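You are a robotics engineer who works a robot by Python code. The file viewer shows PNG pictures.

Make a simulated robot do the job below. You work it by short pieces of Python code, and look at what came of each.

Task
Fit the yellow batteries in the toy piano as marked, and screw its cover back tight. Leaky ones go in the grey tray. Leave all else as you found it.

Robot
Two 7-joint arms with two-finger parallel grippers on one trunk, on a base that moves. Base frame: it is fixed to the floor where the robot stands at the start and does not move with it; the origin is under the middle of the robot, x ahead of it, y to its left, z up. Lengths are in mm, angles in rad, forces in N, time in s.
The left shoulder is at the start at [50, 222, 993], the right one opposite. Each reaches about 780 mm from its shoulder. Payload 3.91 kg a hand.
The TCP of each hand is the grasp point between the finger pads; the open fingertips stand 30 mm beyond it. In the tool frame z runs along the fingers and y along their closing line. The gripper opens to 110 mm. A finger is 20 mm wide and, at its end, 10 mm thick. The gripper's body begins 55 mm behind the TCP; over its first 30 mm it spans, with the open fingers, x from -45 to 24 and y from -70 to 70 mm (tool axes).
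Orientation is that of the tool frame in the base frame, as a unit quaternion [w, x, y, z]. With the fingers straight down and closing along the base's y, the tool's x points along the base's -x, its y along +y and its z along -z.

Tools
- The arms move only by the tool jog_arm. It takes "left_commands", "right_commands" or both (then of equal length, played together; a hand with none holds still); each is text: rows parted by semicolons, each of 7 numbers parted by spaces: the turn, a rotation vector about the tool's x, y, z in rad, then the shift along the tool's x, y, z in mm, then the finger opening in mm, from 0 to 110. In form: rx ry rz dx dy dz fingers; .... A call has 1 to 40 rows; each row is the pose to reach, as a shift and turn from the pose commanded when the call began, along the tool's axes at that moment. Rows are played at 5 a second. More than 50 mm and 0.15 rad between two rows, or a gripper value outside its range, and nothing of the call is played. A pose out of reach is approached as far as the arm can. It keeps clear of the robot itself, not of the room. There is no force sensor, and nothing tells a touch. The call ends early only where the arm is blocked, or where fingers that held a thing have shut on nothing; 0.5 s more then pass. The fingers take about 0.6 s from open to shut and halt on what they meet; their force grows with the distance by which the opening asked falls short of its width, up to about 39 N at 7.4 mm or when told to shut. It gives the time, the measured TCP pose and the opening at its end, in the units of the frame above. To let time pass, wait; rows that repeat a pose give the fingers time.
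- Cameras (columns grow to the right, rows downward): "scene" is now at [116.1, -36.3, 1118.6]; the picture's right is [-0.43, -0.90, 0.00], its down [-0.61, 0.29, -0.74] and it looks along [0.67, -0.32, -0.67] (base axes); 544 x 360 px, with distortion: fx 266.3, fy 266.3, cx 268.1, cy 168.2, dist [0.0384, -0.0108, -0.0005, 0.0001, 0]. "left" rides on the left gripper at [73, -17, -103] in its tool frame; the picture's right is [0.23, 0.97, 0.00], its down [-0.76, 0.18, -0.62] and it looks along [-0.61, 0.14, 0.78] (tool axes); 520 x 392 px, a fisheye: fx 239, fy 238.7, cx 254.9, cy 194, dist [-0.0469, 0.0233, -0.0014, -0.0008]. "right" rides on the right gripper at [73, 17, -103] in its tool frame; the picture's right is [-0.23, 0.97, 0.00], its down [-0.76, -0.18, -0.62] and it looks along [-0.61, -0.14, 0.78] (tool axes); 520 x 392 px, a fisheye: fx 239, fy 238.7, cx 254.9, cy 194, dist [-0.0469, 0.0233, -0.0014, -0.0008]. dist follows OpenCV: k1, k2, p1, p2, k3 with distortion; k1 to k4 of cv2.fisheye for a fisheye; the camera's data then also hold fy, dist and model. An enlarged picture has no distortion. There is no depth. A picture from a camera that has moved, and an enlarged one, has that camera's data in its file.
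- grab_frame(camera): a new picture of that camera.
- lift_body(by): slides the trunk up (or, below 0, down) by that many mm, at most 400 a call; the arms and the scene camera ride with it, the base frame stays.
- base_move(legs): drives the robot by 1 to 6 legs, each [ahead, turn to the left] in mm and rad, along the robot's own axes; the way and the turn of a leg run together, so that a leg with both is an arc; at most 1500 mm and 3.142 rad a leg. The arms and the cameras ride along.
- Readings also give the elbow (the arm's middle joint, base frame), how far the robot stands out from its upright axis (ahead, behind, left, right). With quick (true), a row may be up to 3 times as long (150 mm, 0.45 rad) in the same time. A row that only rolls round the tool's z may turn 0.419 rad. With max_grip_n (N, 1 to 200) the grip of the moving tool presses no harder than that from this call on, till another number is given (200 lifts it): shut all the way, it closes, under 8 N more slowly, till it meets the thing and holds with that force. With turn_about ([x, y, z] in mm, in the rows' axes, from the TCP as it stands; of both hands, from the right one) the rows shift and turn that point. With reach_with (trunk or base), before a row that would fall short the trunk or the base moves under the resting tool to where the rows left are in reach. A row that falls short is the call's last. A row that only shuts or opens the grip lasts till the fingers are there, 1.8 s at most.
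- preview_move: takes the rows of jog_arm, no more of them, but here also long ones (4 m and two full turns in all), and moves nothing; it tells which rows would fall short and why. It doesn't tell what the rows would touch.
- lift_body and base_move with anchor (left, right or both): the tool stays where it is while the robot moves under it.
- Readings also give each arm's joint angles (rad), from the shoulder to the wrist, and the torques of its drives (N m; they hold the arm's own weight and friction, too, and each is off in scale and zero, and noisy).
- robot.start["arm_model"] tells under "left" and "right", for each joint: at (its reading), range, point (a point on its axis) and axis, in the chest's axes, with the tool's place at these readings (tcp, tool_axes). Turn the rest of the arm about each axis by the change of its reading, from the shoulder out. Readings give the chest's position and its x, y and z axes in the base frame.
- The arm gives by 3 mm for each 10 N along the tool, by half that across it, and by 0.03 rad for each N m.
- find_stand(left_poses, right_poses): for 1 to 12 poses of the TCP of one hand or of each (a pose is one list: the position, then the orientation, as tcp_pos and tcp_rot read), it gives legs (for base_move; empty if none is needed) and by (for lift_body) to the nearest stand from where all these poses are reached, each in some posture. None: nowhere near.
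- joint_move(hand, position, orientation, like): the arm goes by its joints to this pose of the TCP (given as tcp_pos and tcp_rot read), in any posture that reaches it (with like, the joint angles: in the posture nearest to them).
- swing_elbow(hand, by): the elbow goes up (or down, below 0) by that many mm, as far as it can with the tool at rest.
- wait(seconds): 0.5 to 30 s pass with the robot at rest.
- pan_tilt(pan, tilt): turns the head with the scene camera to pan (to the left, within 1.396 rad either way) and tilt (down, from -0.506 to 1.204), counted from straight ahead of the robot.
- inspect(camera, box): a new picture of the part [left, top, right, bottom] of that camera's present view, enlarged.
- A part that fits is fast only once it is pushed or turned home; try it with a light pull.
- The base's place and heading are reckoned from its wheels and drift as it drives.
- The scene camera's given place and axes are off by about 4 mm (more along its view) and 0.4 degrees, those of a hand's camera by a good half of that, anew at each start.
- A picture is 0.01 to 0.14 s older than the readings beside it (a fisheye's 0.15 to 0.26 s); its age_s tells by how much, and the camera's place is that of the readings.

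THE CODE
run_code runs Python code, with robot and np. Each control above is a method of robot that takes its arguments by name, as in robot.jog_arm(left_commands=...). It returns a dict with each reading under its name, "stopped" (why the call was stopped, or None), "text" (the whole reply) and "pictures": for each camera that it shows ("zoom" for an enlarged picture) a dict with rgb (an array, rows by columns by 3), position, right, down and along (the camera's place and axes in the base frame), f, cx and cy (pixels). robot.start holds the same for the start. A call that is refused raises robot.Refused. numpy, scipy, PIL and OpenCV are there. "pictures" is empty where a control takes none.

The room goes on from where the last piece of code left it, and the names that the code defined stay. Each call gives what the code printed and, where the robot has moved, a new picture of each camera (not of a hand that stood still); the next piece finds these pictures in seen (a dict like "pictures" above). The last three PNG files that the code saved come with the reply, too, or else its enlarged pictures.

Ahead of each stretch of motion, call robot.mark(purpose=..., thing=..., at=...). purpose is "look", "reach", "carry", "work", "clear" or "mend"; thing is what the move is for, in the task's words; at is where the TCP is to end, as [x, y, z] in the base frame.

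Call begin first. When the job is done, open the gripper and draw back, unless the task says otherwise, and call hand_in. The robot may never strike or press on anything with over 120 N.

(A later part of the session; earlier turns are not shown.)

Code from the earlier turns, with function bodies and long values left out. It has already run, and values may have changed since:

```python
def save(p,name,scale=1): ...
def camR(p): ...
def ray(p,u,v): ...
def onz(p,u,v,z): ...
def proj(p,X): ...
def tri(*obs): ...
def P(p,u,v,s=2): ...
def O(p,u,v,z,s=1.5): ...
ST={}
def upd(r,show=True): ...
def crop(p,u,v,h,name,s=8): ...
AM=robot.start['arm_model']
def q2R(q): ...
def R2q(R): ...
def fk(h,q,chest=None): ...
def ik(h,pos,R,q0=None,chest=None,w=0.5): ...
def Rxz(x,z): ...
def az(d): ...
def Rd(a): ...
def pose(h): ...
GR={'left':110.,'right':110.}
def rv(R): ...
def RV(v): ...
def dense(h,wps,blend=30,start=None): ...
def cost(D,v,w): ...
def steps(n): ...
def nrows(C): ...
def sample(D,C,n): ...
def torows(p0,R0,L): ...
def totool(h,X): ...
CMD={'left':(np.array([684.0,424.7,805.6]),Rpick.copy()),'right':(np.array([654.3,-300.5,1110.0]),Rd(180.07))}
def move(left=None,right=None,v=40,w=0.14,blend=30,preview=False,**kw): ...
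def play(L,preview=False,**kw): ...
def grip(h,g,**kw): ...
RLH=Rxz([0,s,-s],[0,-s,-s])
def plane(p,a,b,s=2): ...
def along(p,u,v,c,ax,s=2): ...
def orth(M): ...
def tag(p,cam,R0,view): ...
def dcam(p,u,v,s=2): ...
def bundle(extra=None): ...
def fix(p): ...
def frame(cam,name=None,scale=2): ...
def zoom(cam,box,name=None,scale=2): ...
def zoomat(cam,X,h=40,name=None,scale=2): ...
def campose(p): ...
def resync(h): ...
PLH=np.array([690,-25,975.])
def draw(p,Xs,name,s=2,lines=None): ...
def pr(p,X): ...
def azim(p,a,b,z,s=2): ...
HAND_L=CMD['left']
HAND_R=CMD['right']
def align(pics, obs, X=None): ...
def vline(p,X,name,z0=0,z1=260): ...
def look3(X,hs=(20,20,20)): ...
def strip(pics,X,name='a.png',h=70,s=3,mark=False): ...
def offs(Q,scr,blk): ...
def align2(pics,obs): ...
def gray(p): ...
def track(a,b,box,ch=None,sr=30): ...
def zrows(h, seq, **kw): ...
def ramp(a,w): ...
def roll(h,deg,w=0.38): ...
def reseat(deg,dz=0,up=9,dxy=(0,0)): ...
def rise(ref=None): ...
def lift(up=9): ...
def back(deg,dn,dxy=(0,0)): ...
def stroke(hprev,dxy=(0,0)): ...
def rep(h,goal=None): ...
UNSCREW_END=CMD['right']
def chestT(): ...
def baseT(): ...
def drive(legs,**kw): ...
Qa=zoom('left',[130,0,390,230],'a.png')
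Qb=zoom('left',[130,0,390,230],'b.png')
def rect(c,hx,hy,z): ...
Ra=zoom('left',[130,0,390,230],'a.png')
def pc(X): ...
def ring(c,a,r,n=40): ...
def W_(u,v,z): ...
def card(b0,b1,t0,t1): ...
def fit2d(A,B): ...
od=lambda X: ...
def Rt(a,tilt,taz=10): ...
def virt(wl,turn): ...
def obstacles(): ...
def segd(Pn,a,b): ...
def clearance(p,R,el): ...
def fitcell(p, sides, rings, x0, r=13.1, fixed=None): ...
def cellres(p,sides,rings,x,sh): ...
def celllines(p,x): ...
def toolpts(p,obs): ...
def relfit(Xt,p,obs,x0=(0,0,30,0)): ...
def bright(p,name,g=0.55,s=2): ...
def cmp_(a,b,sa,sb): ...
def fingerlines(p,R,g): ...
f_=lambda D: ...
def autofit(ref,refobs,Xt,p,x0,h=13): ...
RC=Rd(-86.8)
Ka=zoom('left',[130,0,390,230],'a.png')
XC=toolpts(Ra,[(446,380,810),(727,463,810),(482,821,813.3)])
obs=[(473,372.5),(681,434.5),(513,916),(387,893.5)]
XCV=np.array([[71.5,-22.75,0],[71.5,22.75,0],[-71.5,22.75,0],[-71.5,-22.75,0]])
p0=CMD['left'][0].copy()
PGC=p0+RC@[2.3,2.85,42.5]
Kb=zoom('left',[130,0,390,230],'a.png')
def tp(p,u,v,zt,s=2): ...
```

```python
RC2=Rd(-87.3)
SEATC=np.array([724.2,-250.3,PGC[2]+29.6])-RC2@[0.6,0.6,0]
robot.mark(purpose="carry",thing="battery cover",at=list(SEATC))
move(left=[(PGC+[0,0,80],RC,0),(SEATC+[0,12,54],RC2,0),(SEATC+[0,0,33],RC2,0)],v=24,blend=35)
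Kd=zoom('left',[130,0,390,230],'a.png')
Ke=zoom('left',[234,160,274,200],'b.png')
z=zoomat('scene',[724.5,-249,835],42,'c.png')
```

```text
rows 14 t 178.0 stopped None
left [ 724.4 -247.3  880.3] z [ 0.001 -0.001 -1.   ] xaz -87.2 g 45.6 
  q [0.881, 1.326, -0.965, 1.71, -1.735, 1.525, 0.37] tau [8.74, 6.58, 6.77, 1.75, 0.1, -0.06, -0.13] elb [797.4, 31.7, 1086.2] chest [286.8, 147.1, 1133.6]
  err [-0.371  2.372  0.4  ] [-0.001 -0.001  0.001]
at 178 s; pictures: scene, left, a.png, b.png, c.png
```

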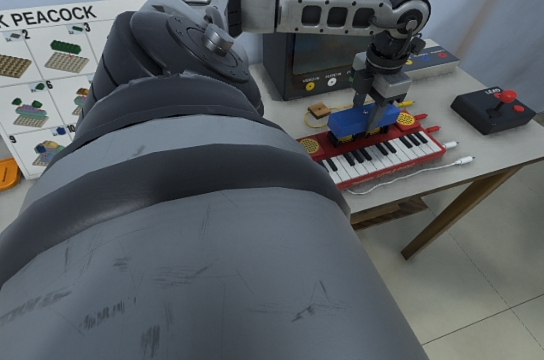

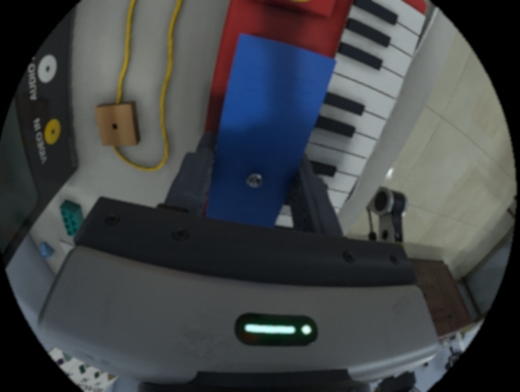

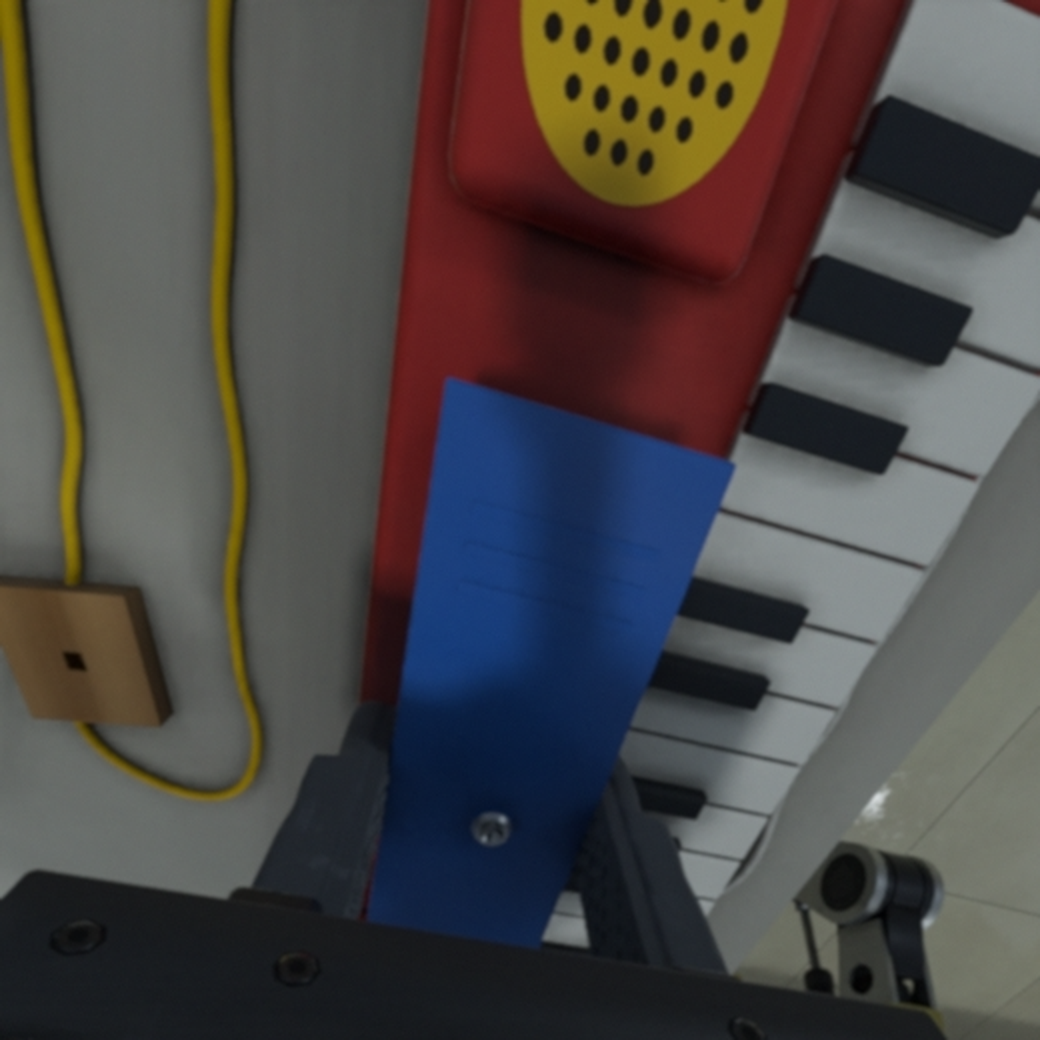

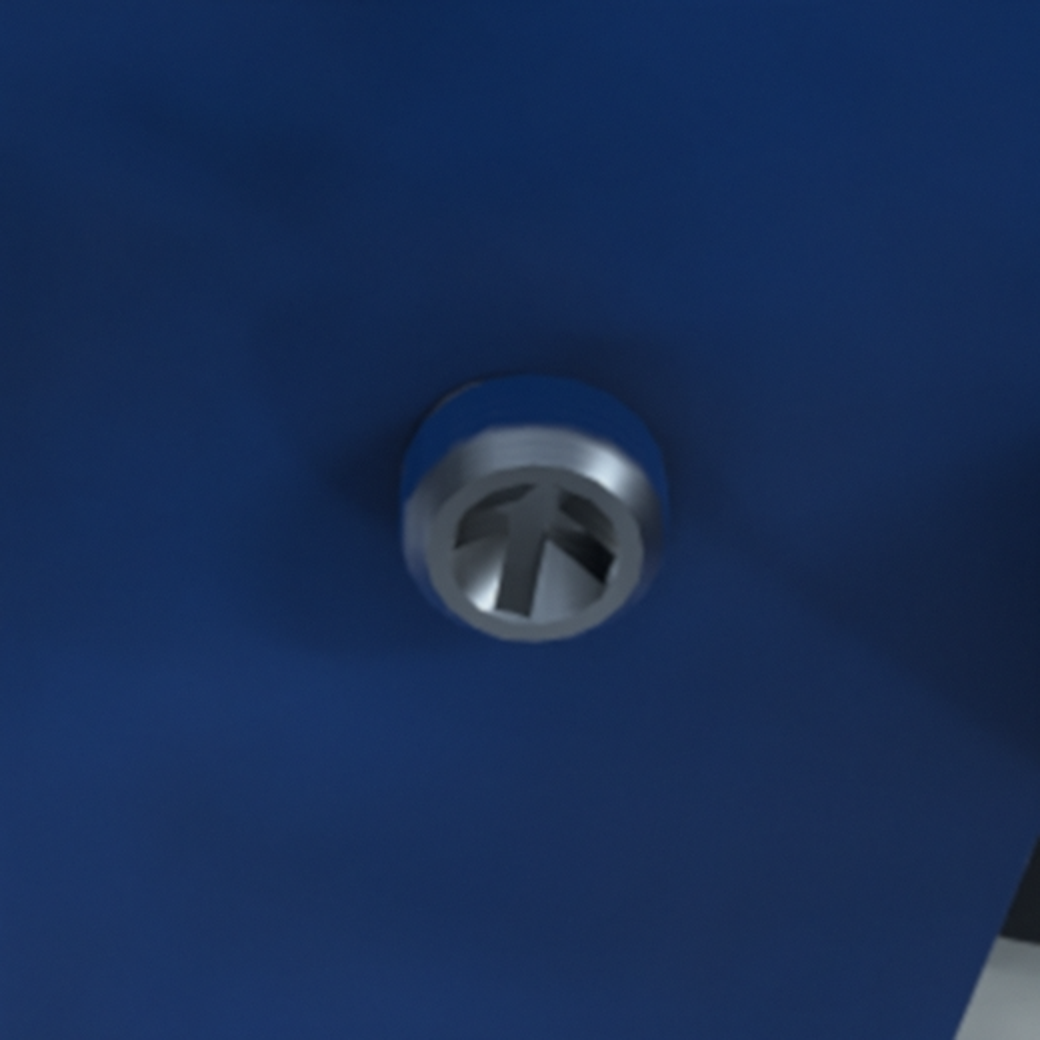

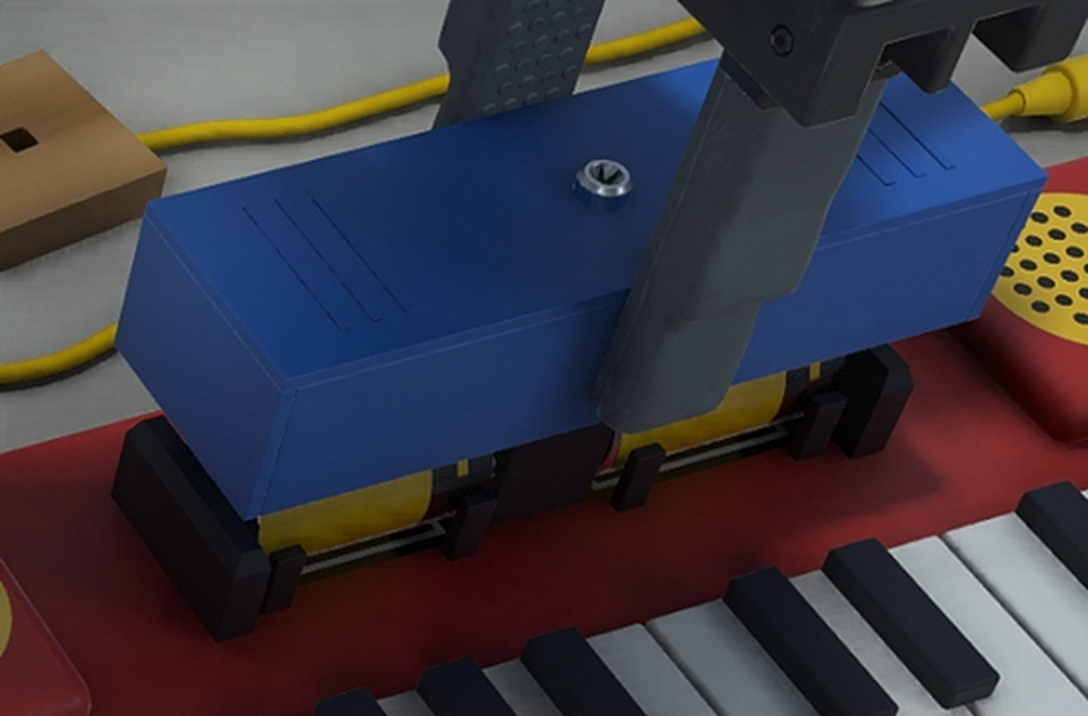

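```python
oq=[(620,90),(654,103),(688,116),(597,16),(739,73),(829,394),(997,447),(909,235),(864,660),(815,735),(736,855)]
ok=[(592,142.5),(619,152),(646,162),(573,87),(684,129),(768,383),(907,427),(824,254),(807,608),(769,676),(706,796)]
print(campose(Qa)[0],campose(Kd)[0])
for zs,zk in((816,815),(818,817),(820,817),(816,817),(814,813)):
    Xt=toolpts(Qa,[(u,v,zs if i<5 else zk) for i,(u,v) in enumerate(oq)])
    x=relfit(Xt,Kd,ok,(0,0,32,0))
Xt=toolpts(Qa,[(u,v,818 if i<5 else 817) for i,(u,v) in enumerate(oq)])
x=relfit(Xt,Kd,ok,(0,0,32,0));x=autofit(Qa,oq,Xt,Kd,x,9)
# via Jb / Jc (bore seen)
oj=[(1003,477),(929,594),(817,764),(775,829)];okk=[(907,427),(807,608),(769,676),(706,796)]
```

```text
[ 723.09  -248.629  848.507] [ 723.744 -246.692  879.9  ]
shift in tool [ 1.955 -0.413 32.719] yaw 0.0017 res px [-0. -0. -0.  0. -1. -0.  0. -0.  0.  1. -1. -1.  1. -0.  1.  0.  1.  3.
  0.  3. -1. -5.]
shift in tool [ 1.927 -0.41  32.246] yaw 0.0017 res px [-0. -0. -0.  0. -1. -0.  0. -0.  0.  1. -1. -1.  1. -0.  1.  0.  1.  3.
  0.  3. -1. -5.]
shift in tool [ 2.002 -0.478 32.225] yaw 0.0027 res px [-0. -0. -0.  0. -1. -0.  0.  0. -0.  1. -1. -1.  1. -0.  1. -0.  1.  3.
  0.  3. -1. -5.]
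shift in tool [ 1.852 -0.341 32.268] yaw 0.0007 res px [-0. -0. -0.  0. -0. -0. -0. -0.  0.  0. -1. -1.  0. -0.  0.  0.  1.  3.
  1.  3. -0. -5.]
shift in tool [ 1.983 -0.417 33.192] yaw 0.0017 res px [-0. -0. -0.  0. -1. -0.  0. -0.  0.  1. -1. -1.  1. -0.  1.  0.  1.  3.
  0.  3. -1. -5.]
shift in tool [ 1.927 -0.41  32.246] yaw 0.0017 res px [-0. -0. -0.  0. -1. -0.  0. -0.  0.  1. -1. -1.  1. -0.  1.  0.  1.  3.
  0.  3. -1. -5.]
shift in tool [ 1.787 -0.243 32.096] yaw 0.0015 res px [ 1. -0.  1. -0.  0. -0.  0.  0. -0.  0. -2. -0.  1.  0. -3. -0.  1.  1.
  0. -0.  0.  0.]
at 178 s; pictures: none, as the robot has not moved
```

```python
p0=CMD['left'][0].copy();SEATC=p0+RC2@[1.8,-0.5,34.8]
b=RC2@[0,-0.5,0]
play({'left':[(SEATC+b+[0,0,dz],RC2,0) for dz in(31,26,22,18,15,12)]})
Kf=zoom('left',[130,0,390,230],'a.png')
Kg=zoom('left',[234,160,274,200],'b.png')
z=zoomat('scene',[724.5,-249,835],42,'c.png')
x=autofit(Qa,oq,Xt,Kf,(0,0.5,9.4,0),9)
```

```text
rows 6 t 179.4 stopped None
left [ 725.9 -249.9  857.1] z [ 0. -0. -1.] xaz -87.2 g 45.6 
  q [0.846, 1.304, -0.984, 1.676, -1.759, 1.473, 0.358] tau [8.98, 6.01, 6.09, 1.05, -0.07, -0.14, -0.11] elb [794.7, 29.6, 1079.4] chest [286.8, 147.1, 1133.6]
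  err [0.045 1.523 0.   ] [0.    0.    0.002]
shift in tool [-0.268  0.849 11.313] yaw 0.0022 res px [ 0. -0.  0. -0.  1.  0.  0. -1.  0.  0. -0. -0. -0. -0. -2.  0.  0.  0.
  1.  0.  1.  0.]
at 179 s; pictures: scene, left, a.png, b.png, c.png
```

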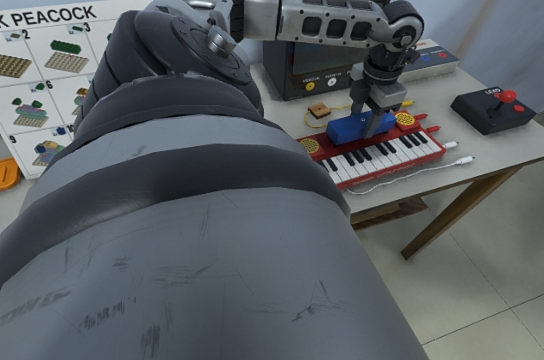

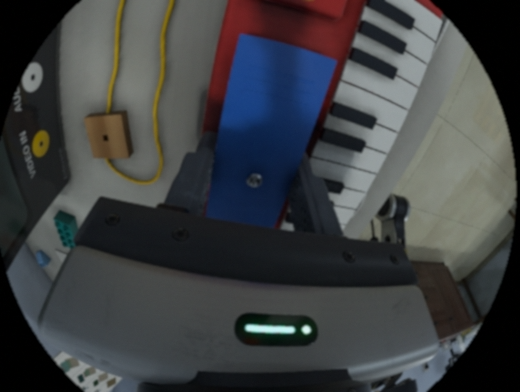

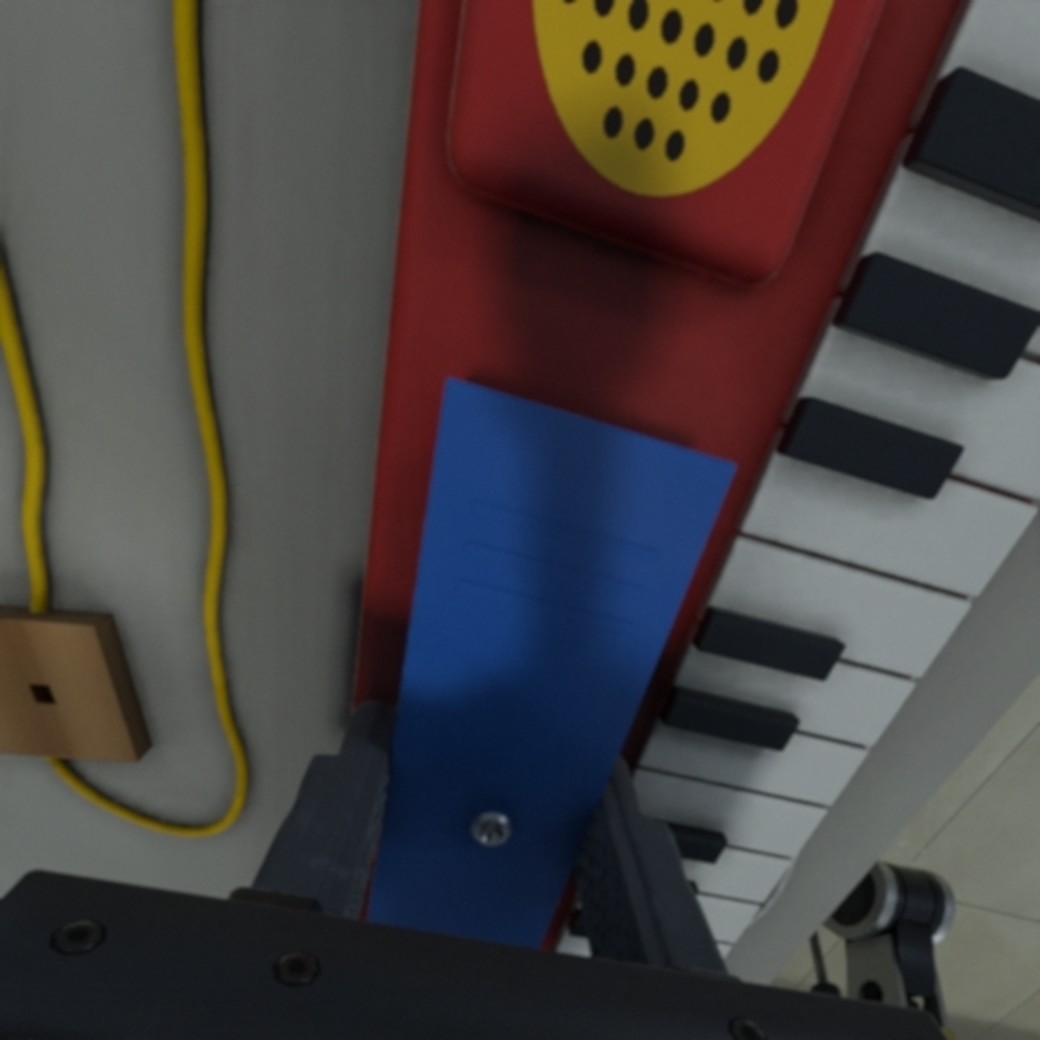

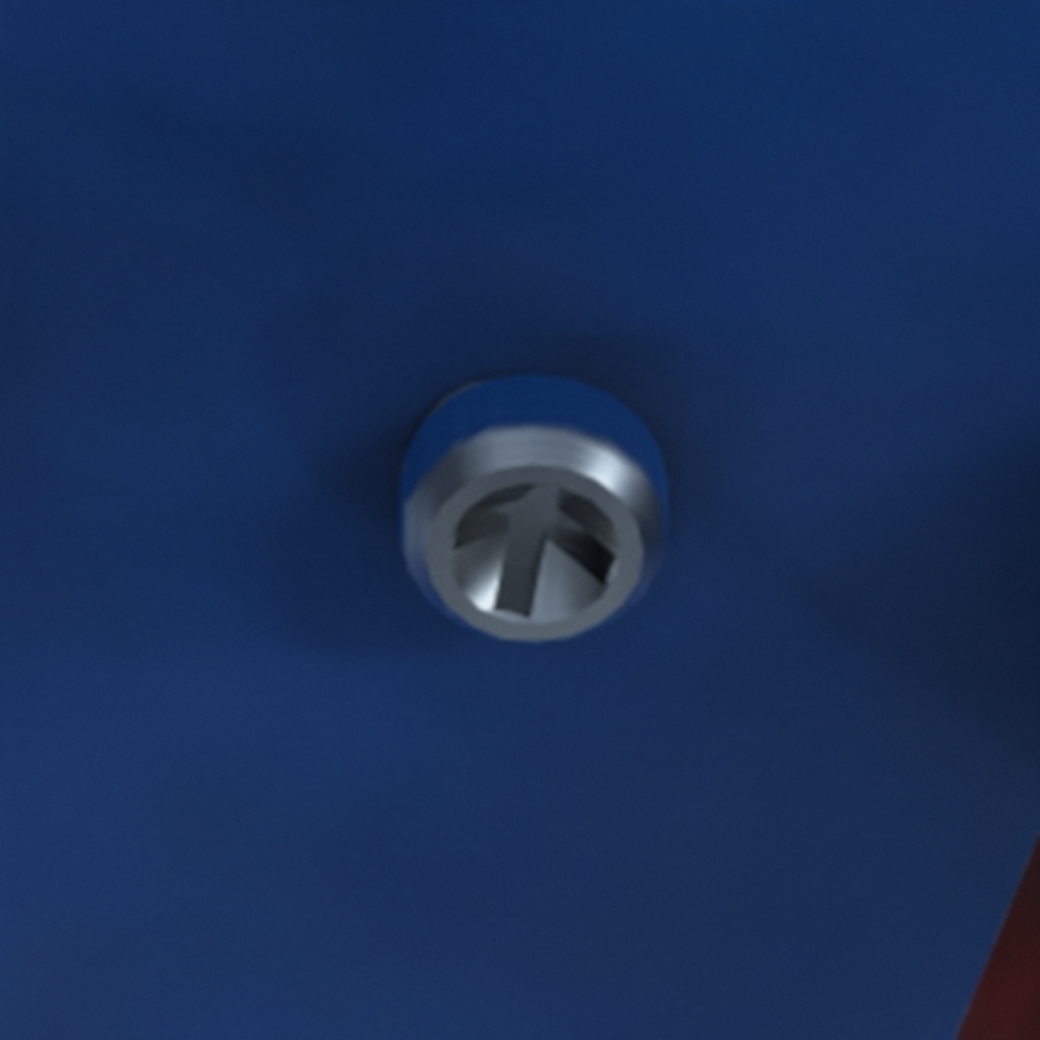

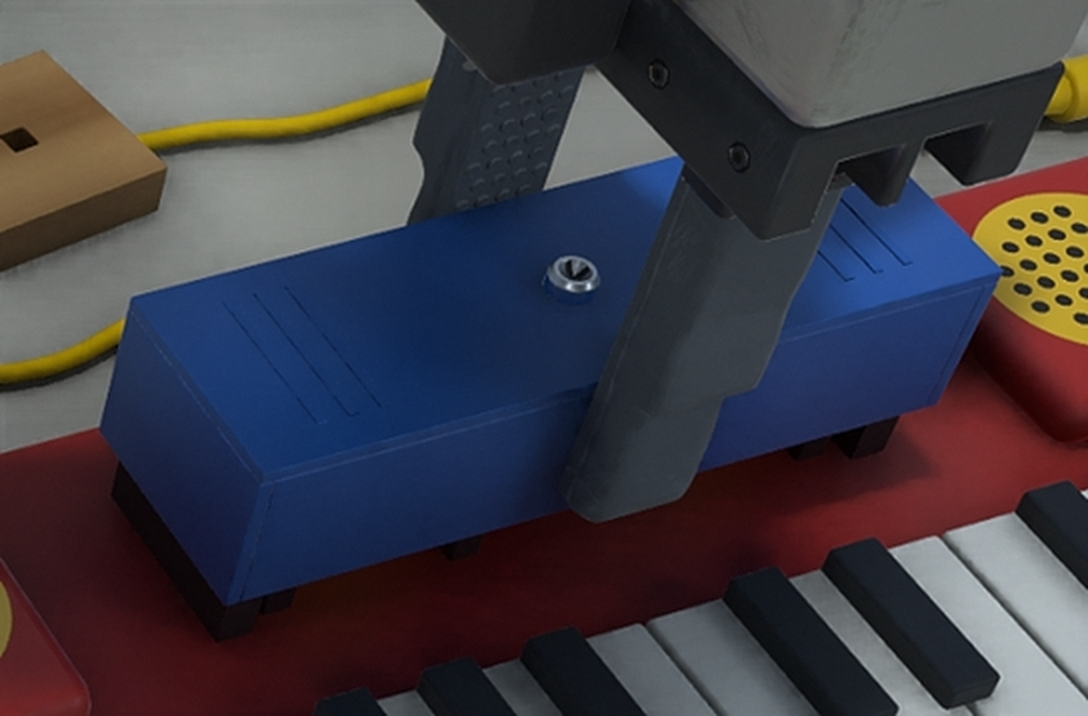

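```python
b=RC2@[-0.1,-0.3,0]
play({'left':[(SEATC+b+[0,0,dz],RC2,0) for dz in(9,6,3.5,1,-1)]})
Kh=zoom('left',[130,0,390,230],'a.png')
Ki=zoom('left',[234,160,274,200],'b.png')
z=zoomat('scene',[724.5,-249,835],42,'c.png')
x=autofit(Qa,oq,Xt,Kh,(0,0.5,-2,0),9)
```

```text
rows 5 t 180.7 stopped None
left [ 726.  -249.8  845.9] z [ 0.001 -0.001 -1.   ] xaz -87.2 g 45.6 
  q [0.881, 1.304, -1.063, 1.665, -1.758, 1.426, 0.36] tau [9.27, 6.03, 6.56, 1.67, 0.09, -0.16, -0.18] elb [796.1, 27.0, 1081.1] chest [286.8, 147.1, 1133.0]
  err [0.35  1.533 1.8  ] [-0.001 -0.001  0.001]
shift in tool [-0.137  0.622 -1.84 ] yaw 0.0033 res px [-0. -0.  0. -0. -0.  0.  0. -0. -0.  0. -0. -1. -0. -0. -0.  1.  0.  0.
  0.  0.  0.  0.]
at 181 s; pictures: scene, left, a.png, b.png, c.png
```

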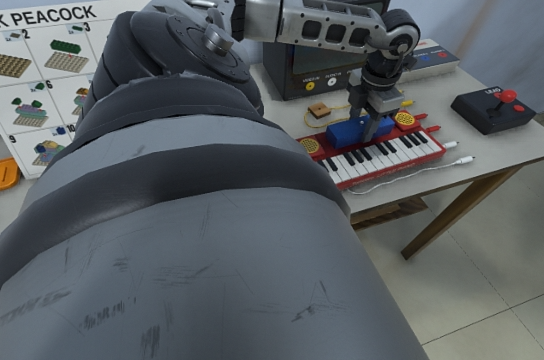

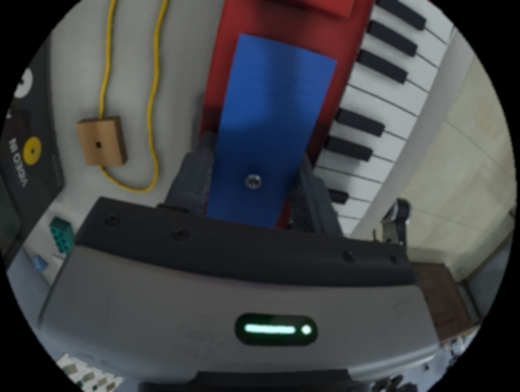

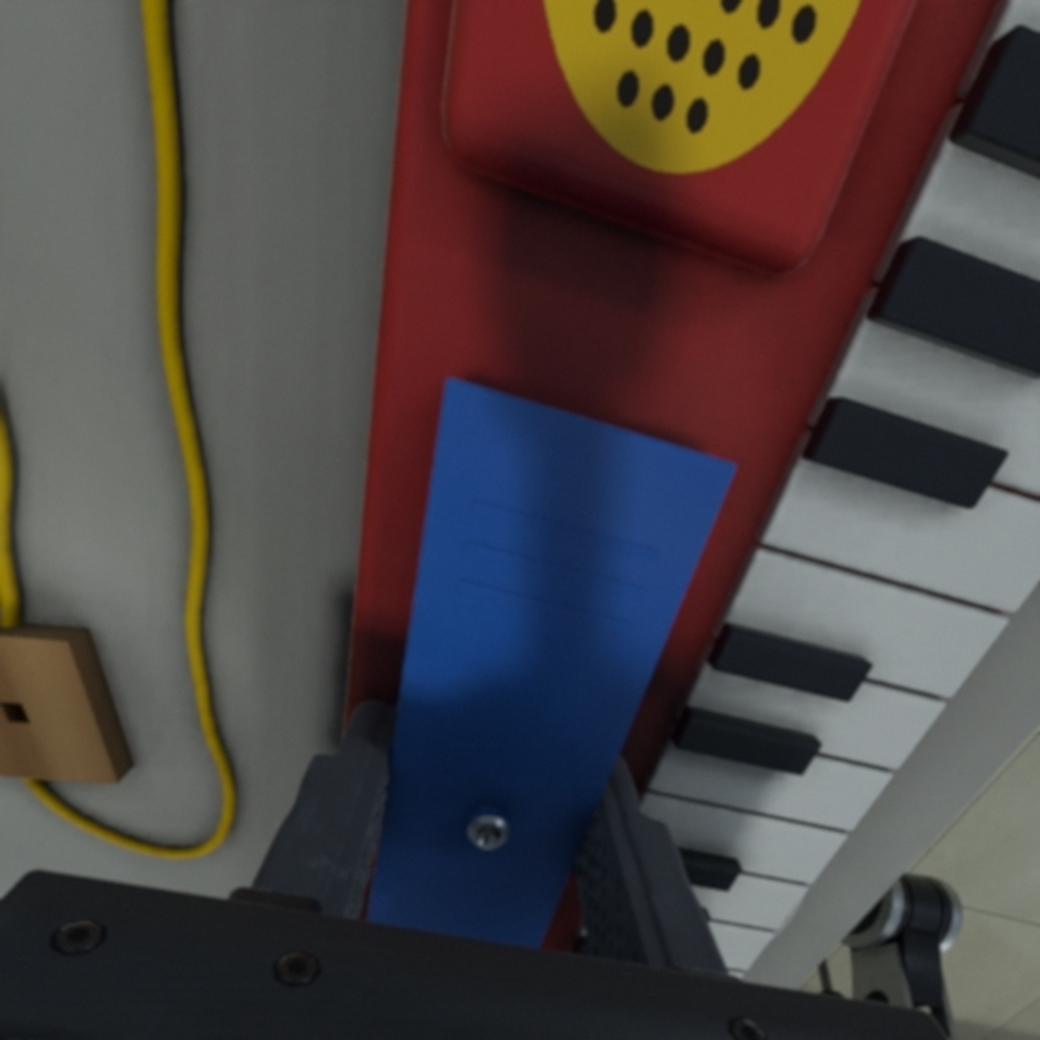

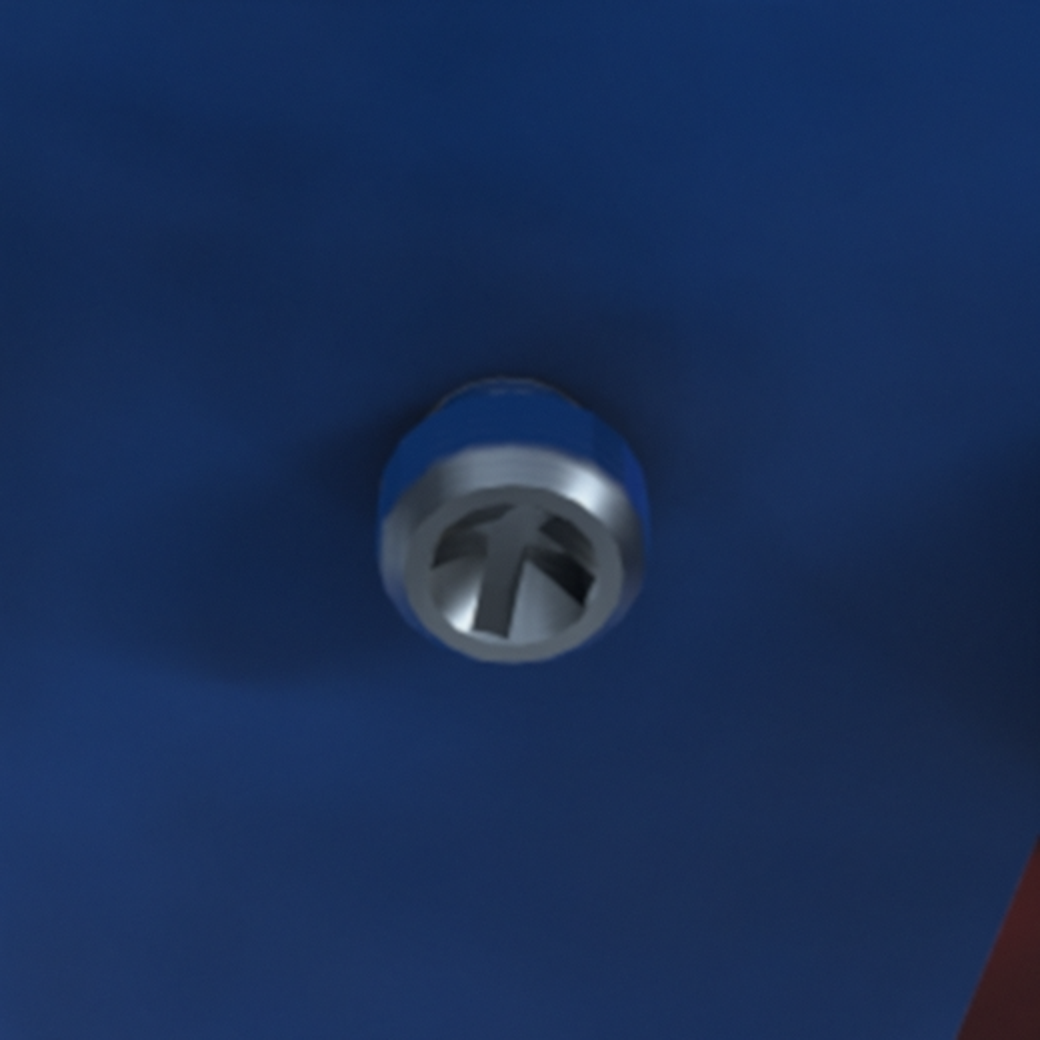

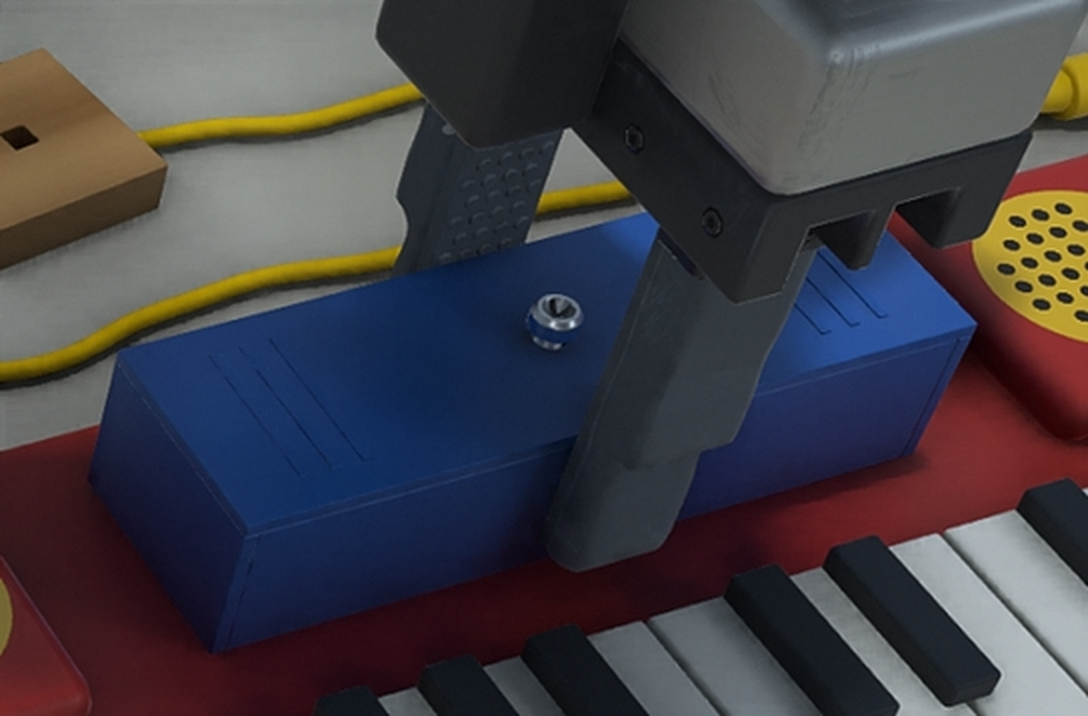

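```python
robot.mark(purpose="work",thing="battery cover (press home)",at=list(SEATC+[0,0,-1.5]))
b=RC2@[-0.1,-0.1,0]
play({'left':[(SEATC+b+[0,0,dz],RC2,0) for dz in(-2.8,-4.5)]})
Kj=zoom('left',[130,0,390,230])
Kk=zoom('left',[234,160,274,200],'b.png')
z=zoomat('scene',[724.5,-249,835],42,'c.png');Kz=z
x=autofit(Qa,oq,Xt,Kj,(0,0.5,-2.5,0),9)
```

```text
rows 2 t 181.3 stopped None
left [ 726.  -249.8  845.7] z [-0.003 -0.003 -1.   ] xaz -87.2 g 45.6 
  q [0.88, 1.304, -1.063, 1.663, -1.756, 1.421, 0.356] tau [7.31, 4.59, 4.83, 0.18, -0.06, -0.19, -0.17] elb [796.1, 27.0, 1081.1] chest [285.1, 146.8, 1133.1]
  err [0.55  1.542 5.1  ] [-0.003  0.003  0.002]
shift in tool [-0.181  0.571 -2.819] yaw 0.0030 res px [-0. -0. -0.  0. -0. -0.  0.  0. -0. -0.  1. -0. -0.  0.  0.  0. -0. -0.
 -0.  0.  0.  0.]
at 181 s; pictures: scene, b.png, c.png
```

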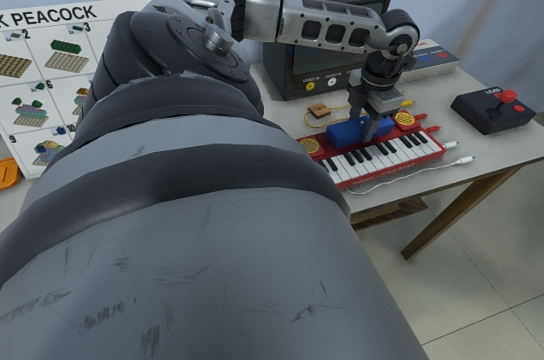

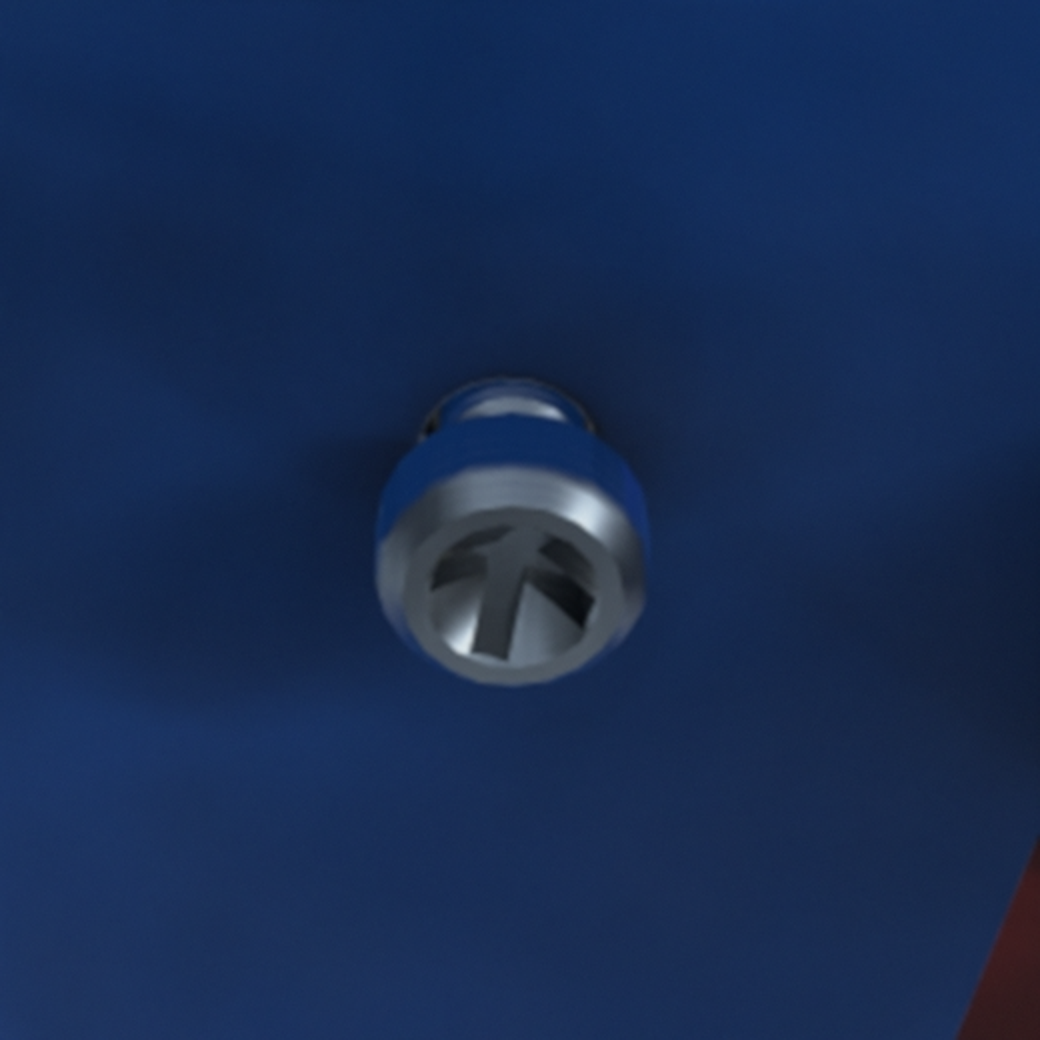

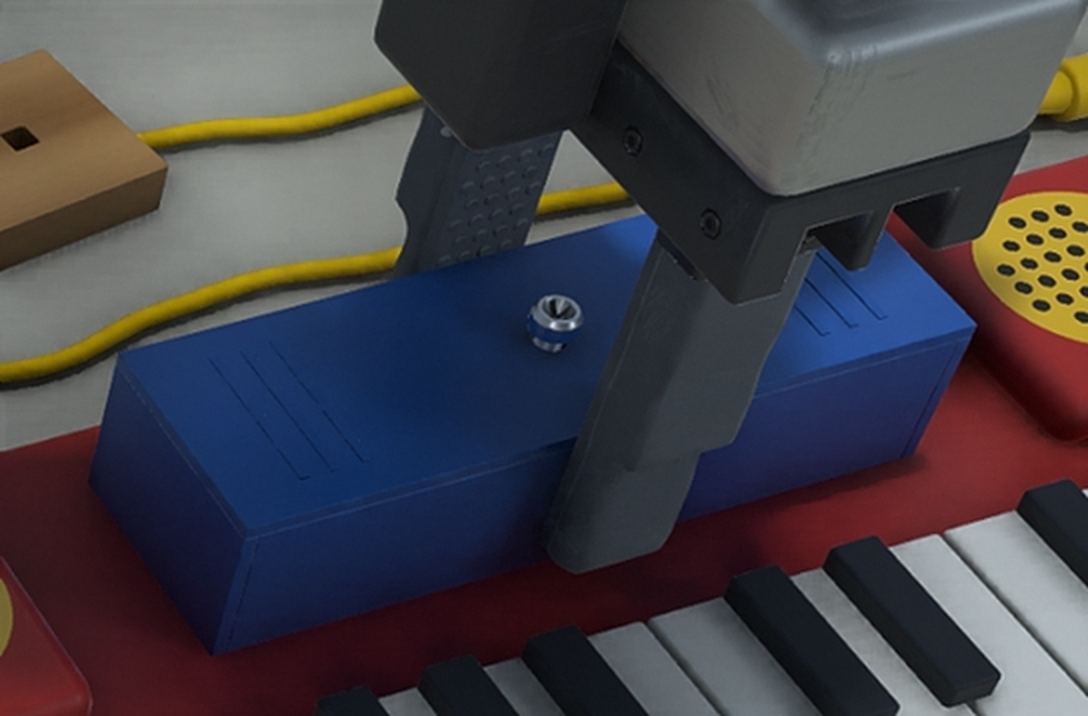

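```python
print(tp(Kk,511,587,-2.7),tp(Qa,485,826,0),O(Kk,511,587,849.1,2))
print(PLH,RLH,HAND_L,HAND_R,sep='\n')
for k in ('robot x, y, heading','stands out','chest position','head pan, tilt','right_tcp_pos','right_joint angles','right_elbow','trunk travel left (down, up)'): print(k,ST[k])
print(baseT(),CMD['right'])
```

```text
[ 0.139  0.881 -2.7  ] [ 1.067 -0.016  0.   ] [ 723.759 -249.581  849.1  ]
[690. -25. 975.]
[[ 0.     1.     0.   ]
 [ 0.707  0.    -0.707]
 [-0.707  0.    -0.707]]
(array([690., -25., 975.]), array([[ 0.   ,  1.   , -0.   ],
       [ 0.707,  0.   , -0.707],
       [-0.707, -0.   , -0.707]]))
(array([689.999, -36.678, 979.914]), array([[ 1.   ,  0.   ,  0.   ],
       [-0.   , -0.768,  0.64 ],
       [ 0.   , -0.64 , -0.768]]))
robot x, y, heading [289.3, 147.8, -1.555]
stands out [505.0, 293.0, 565.0, 524.0]
chest position [285.1, 146.8, 1133.1]
head pan, tilt [1.25, 0.902]
right_tcp_pos [39.9, -255.7, 1078.1]
right_joint angles [-0.74, 2.21, 0.984, 1.899, -1.096, 1.546, -2.36]
right_elbow [-162.1, -49.1, 1266.4]
trunk travel left (down, up) [-376.0, 106.0]
(array([289.3, 147.8,   0. ]), array([[ 0.016,  1.   ,  0.   ],
       [-1.   ,  0.016, -0.   ],
       [-0.   ,  0.   ,  1.   ]])) (array([  40.741, -256.338, 1077.053]), array([[-0.053,  0.999, -0.002],
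       [ 0.999,  0.053,  0.008],
       [ 0.008, -0.002, -1.   ]]))
at 181 s; pictures: none, as the robot has not moved
```

```python
print(UNSCREW_END)
bp,bR=baseT()
PLW=bp+bR@np.array([400,-18,975.]);RLW=bR@RLH;print(PLW)
q=np.array(ST['left_joint angles'])
D=dense('left',[(SEATC+[0,0,95],RC2,66),(PLW,RLW,66)],40,CMD['left'])
for p,R,g in D[::50]+[D[-1]]:
    q,e,el=ik('left',p,R,q);print(p.round(),q.round(2),round(e,1),el.round())
print(AM['left']['range'])
move(left=[(SEATC+[0,0,95],RC2,66),(PLW,RLW,66)],preview=True,blend=40);
```

```text
(array([ 718.8 , -254.6 , 1012.45]), array([[-0.999, -0.035, -0.   ],
       [-0.035,  0.999, -0.   ],
       [-0.   ,  0.   , -1.   ]]))
[ 277.621 -252.434  975.   ]
[ 725. -251.  841.] [ 0.88  1.3  -1.07  1.65 -1.76  1.42  0.35] 0.0 [ 791.   26. 1078.]
[ 725. -251.  890.] [ 0.96  1.33 -1.02  1.7  -1.71  1.54  0.36] 0.0 [ 794.   29. 1091.]
[ 716. -251.  931.] [ 1.03  1.33 -0.98  1.73 -1.68  1.66  0.39] 0.0 [ 794.   25. 1098.]
[ 678. -252.  944.] [ 1.07  1.26 -0.96  1.74 -1.61  1.75  0.63] 0.0 [ 788.    7. 1092.]
[ 631. -252.  947.] [ 1.09  1.18 -0.96  1.77 -1.53  1.77  0.9 ] 0.0 [ 779.  -13. 1083.]
[ 584. -252.  951.] [ 1.09  1.1  -0.96  1.79 -1.46  1.76  1.16] 0.0 [ 769.  -32. 1075.]
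[ 536. -252.  955.] [ 1.1   1.02 -0.96  1.82 -1.41  1.72  1.41] 0.0 [ 757.  -50. 1066.]
[ 489. -252.  959.] [ 1.09  0.95 -0.96  1.84 -1.38  1.65  1.66] 0.0 [ 744.  -66. 1057.]
[ 442. -252.  962.] [ 1.09  0.87 -0.97  1.87 -1.37  1.56  1.9 ] 0.0 [ 729.  -81. 1048.]
[ 395. -252.  966.] [ 1.08  0.79 -0.98  1.89 -1.4   1.46  2.14] 0.0 [ 712.  -95. 1038.]
[ 348. -252.  970.] [ 1.07  0.7  -0.99  1.91 -1.46  1.35  2.38] 0.0 [ 692. -109. 1028.]
[ 300. -252.  973.] [ 1.05  0.6  -1.01  1.93 -1.57  1.25  2.64] 0.0 [ 668. -122. 1017.]
[ 278. -252.  975.] [ 1.05  0.55 -1.03  1.94 -1.63  1.2   2.76] 0.0 [ 655. -128. 1012.]
[[-1.15192, 2.96706], [-0.40143, 2.56563], [-2.56563, 2.56563], [0.03491, 2.51327], [-2.86234, 2.86234], [-2.00713, 2.00713], [-3.00197, 3.00197]]
16 rows; every row is in reach
at 181 s; pictures: scene
```

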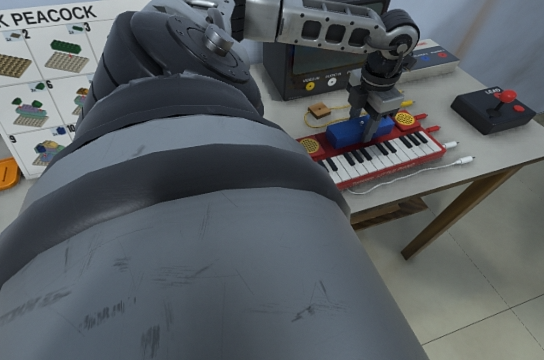

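```python
def rowsfor(h,wps,start,g0,v=40,w=0.14,blend=30):
    g=GR[h];GR[h]=g0;D=dense(h,wps,blend,start);GR[h]=g;C=cost(D,v,w);return sample(D,C,nrows(C))
robot.mark(purpose="clear",thing="battery cover",at=list(PLW))
s0=SEATC+b+[0,0,-0.5]
L=[(s0,RC2,0),(s0,RC2,60)]+list(rowsfor('left',[(SEATC+[0,0,95],RC2,66),(PLW,RLW,66)],(s0,RC2),60,blend=40))
play({'left':L})
Km=zoomat('scene',[724.5,-249,835],42,'c.png')
print(ST['stands out'])
```

```text
rows 18 t 185.7 stopped None
left [ 277.3 -249.6  975.6] z [-0.707 -0.015 -0.707] xaz 0.9 g 65.9 
  q [1.03, 0.546, -1.005, 1.948, -1.649, 1.22, 2.772] tau [11.57, 0.18, 6.4, 2.02, 0.41, -0.67, -0.24] elb [655.0, -125.2, 1006.1] chest [285.3, 146.3, 1132.9]
  err [-0.321  2.834  0.6  ] [-0.003  0.     0.003]
[453.0, 293.0, 431.0, 524.0]
at 186 s; pictures: scene, left, c.png
```

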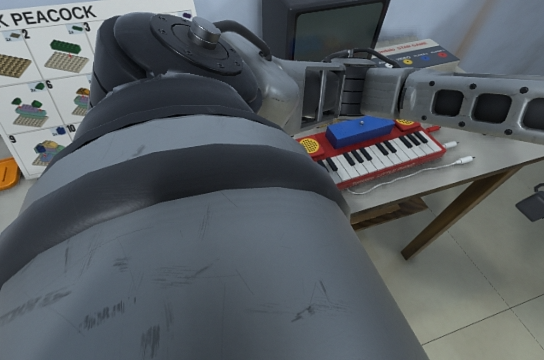

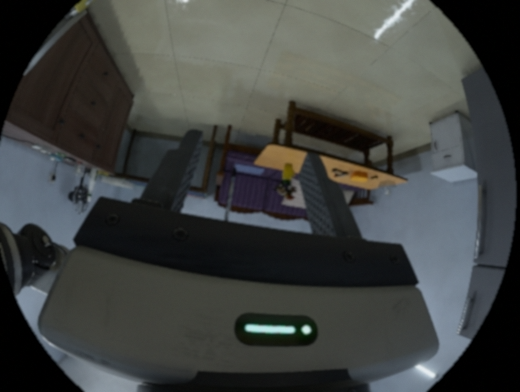

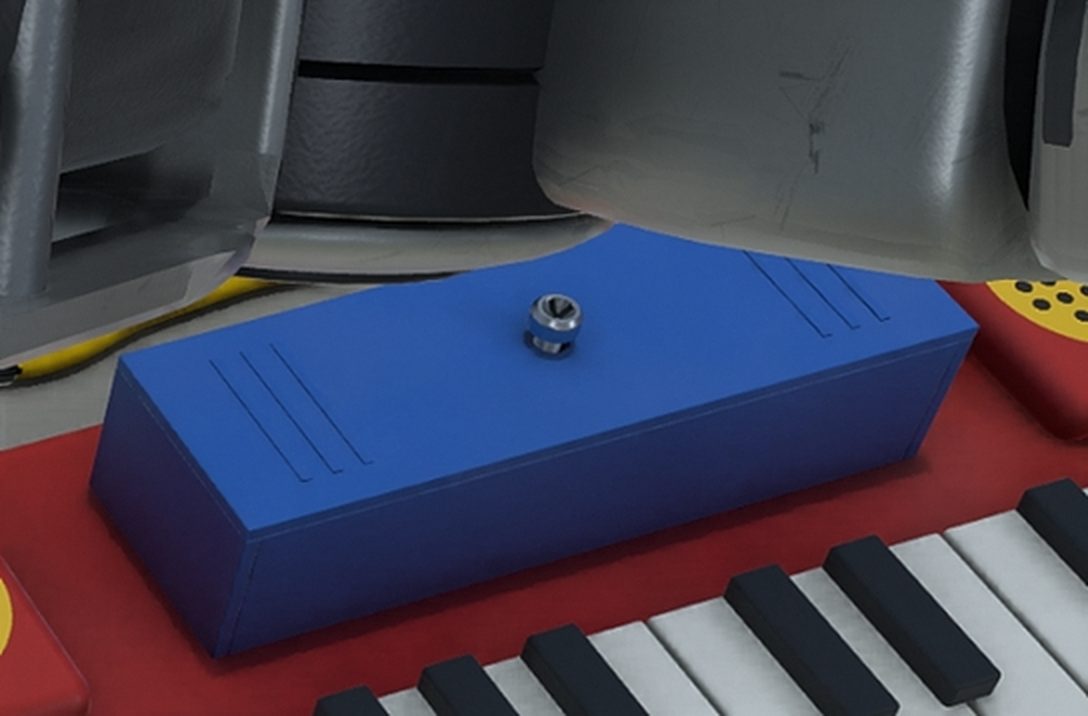

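```python
robot.mark(purpose="carry",thing="screwdriver to the cover's screw",at=[725,-249,1020])
drive([[145,0],[0,1.555]])
upd(robot.pan_tilt(pan=-0.35,tilt=0.88))
print(ST['robot x, y, heading'],CMD)
SC=np.array([725,-249,849.2])
pics=look3(SC,(30,30,30));offs=strip(pics,SC,'a.png',h=130,s=2)
```

```text
t 191.0 stopped: None
left [685.1, -5.8, 975.4] [0.273, 0.651, 0.655, -0.269] g 65.9 q [1.03, 0.546, -1.005, 1.946, -1.649, 1.222, 2.77] tau [12.88, -0.21, 6.01, 2.35, 0.37, -0.6, -0.14] elb [565.8, 372.8, 1004.8]
right [686.7, -244.2, 1078.0] [-0.002, -0.024, 1.0, -0.001] g 29.2 q [-0.738, 2.211, 0.984, 1.899, -1.094, 1.548, -2.358] tau [11.23, 3.56, 5.79, -1.65, 0.04, -0.02, -0.01] elb [480.1, -444.7, 1268.3]
base [290.1, 6.7, 0.01] chest [288.8, 5.6, 1133.0] out [453.0, 293.0, 432.0, 524.0]
left meas-cmd [-2.363 -0.068  0.261] [-2.908  0.352  3.11 ] [-0.001 -0.003  0.001]
right meas-cmd [-2.476 -1.552  0.832] [-3.372  1.596  1.149] [ 0.    -0.004  0.004]
t 193.0 stopped: None
left [685.2, -5.7, 975.4] [0.273, 0.651, 0.655, -0.269] g 65.9 q [1.03, 0.546, -1.005, 1.946, -1.649, 1.222, 2.77] tau [12.27, 0.24, 6.07, 2.39, 0.29, -0.65, -0.09] elb [565.8, 372.8, 1004.8]
right [686.9, -244.0, 1078.1] [-0.002, -0.024, 1.0, -0.001] g 29.2 q [-0.738, 2.211, 0.984, 1.899, -1.094, 1.548, -2.358] tau [10.95, 4.05, 5.79, -1.62, 0.02, 0.0, -0.01] elb [480.1, -444.7, 1268.3]
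base [290.1, 6.7, 0.01] chest [288.8, 5.6, 1133.0] out [453.0, 293.0, 432.0, 523.0]
[290.1, 6.7, 0.01] {'left': (array([685.706,  -5.637, 976.262]), array([[-0.004,  1.   ,  0.006],
       [ 0.706,  0.007, -0.708],
       [-0.708,  0.002, -0.706]])), 'right': (array([ 687.227, -242.633, 1077.828]), array([[-0.999, -0.045, -0.006],
       [-0.045,  0.999, -0.002],
       [ 0.006, -0.002, -1.   ]]))}
at 193 s; pictures: scene, right, left, a.png
```

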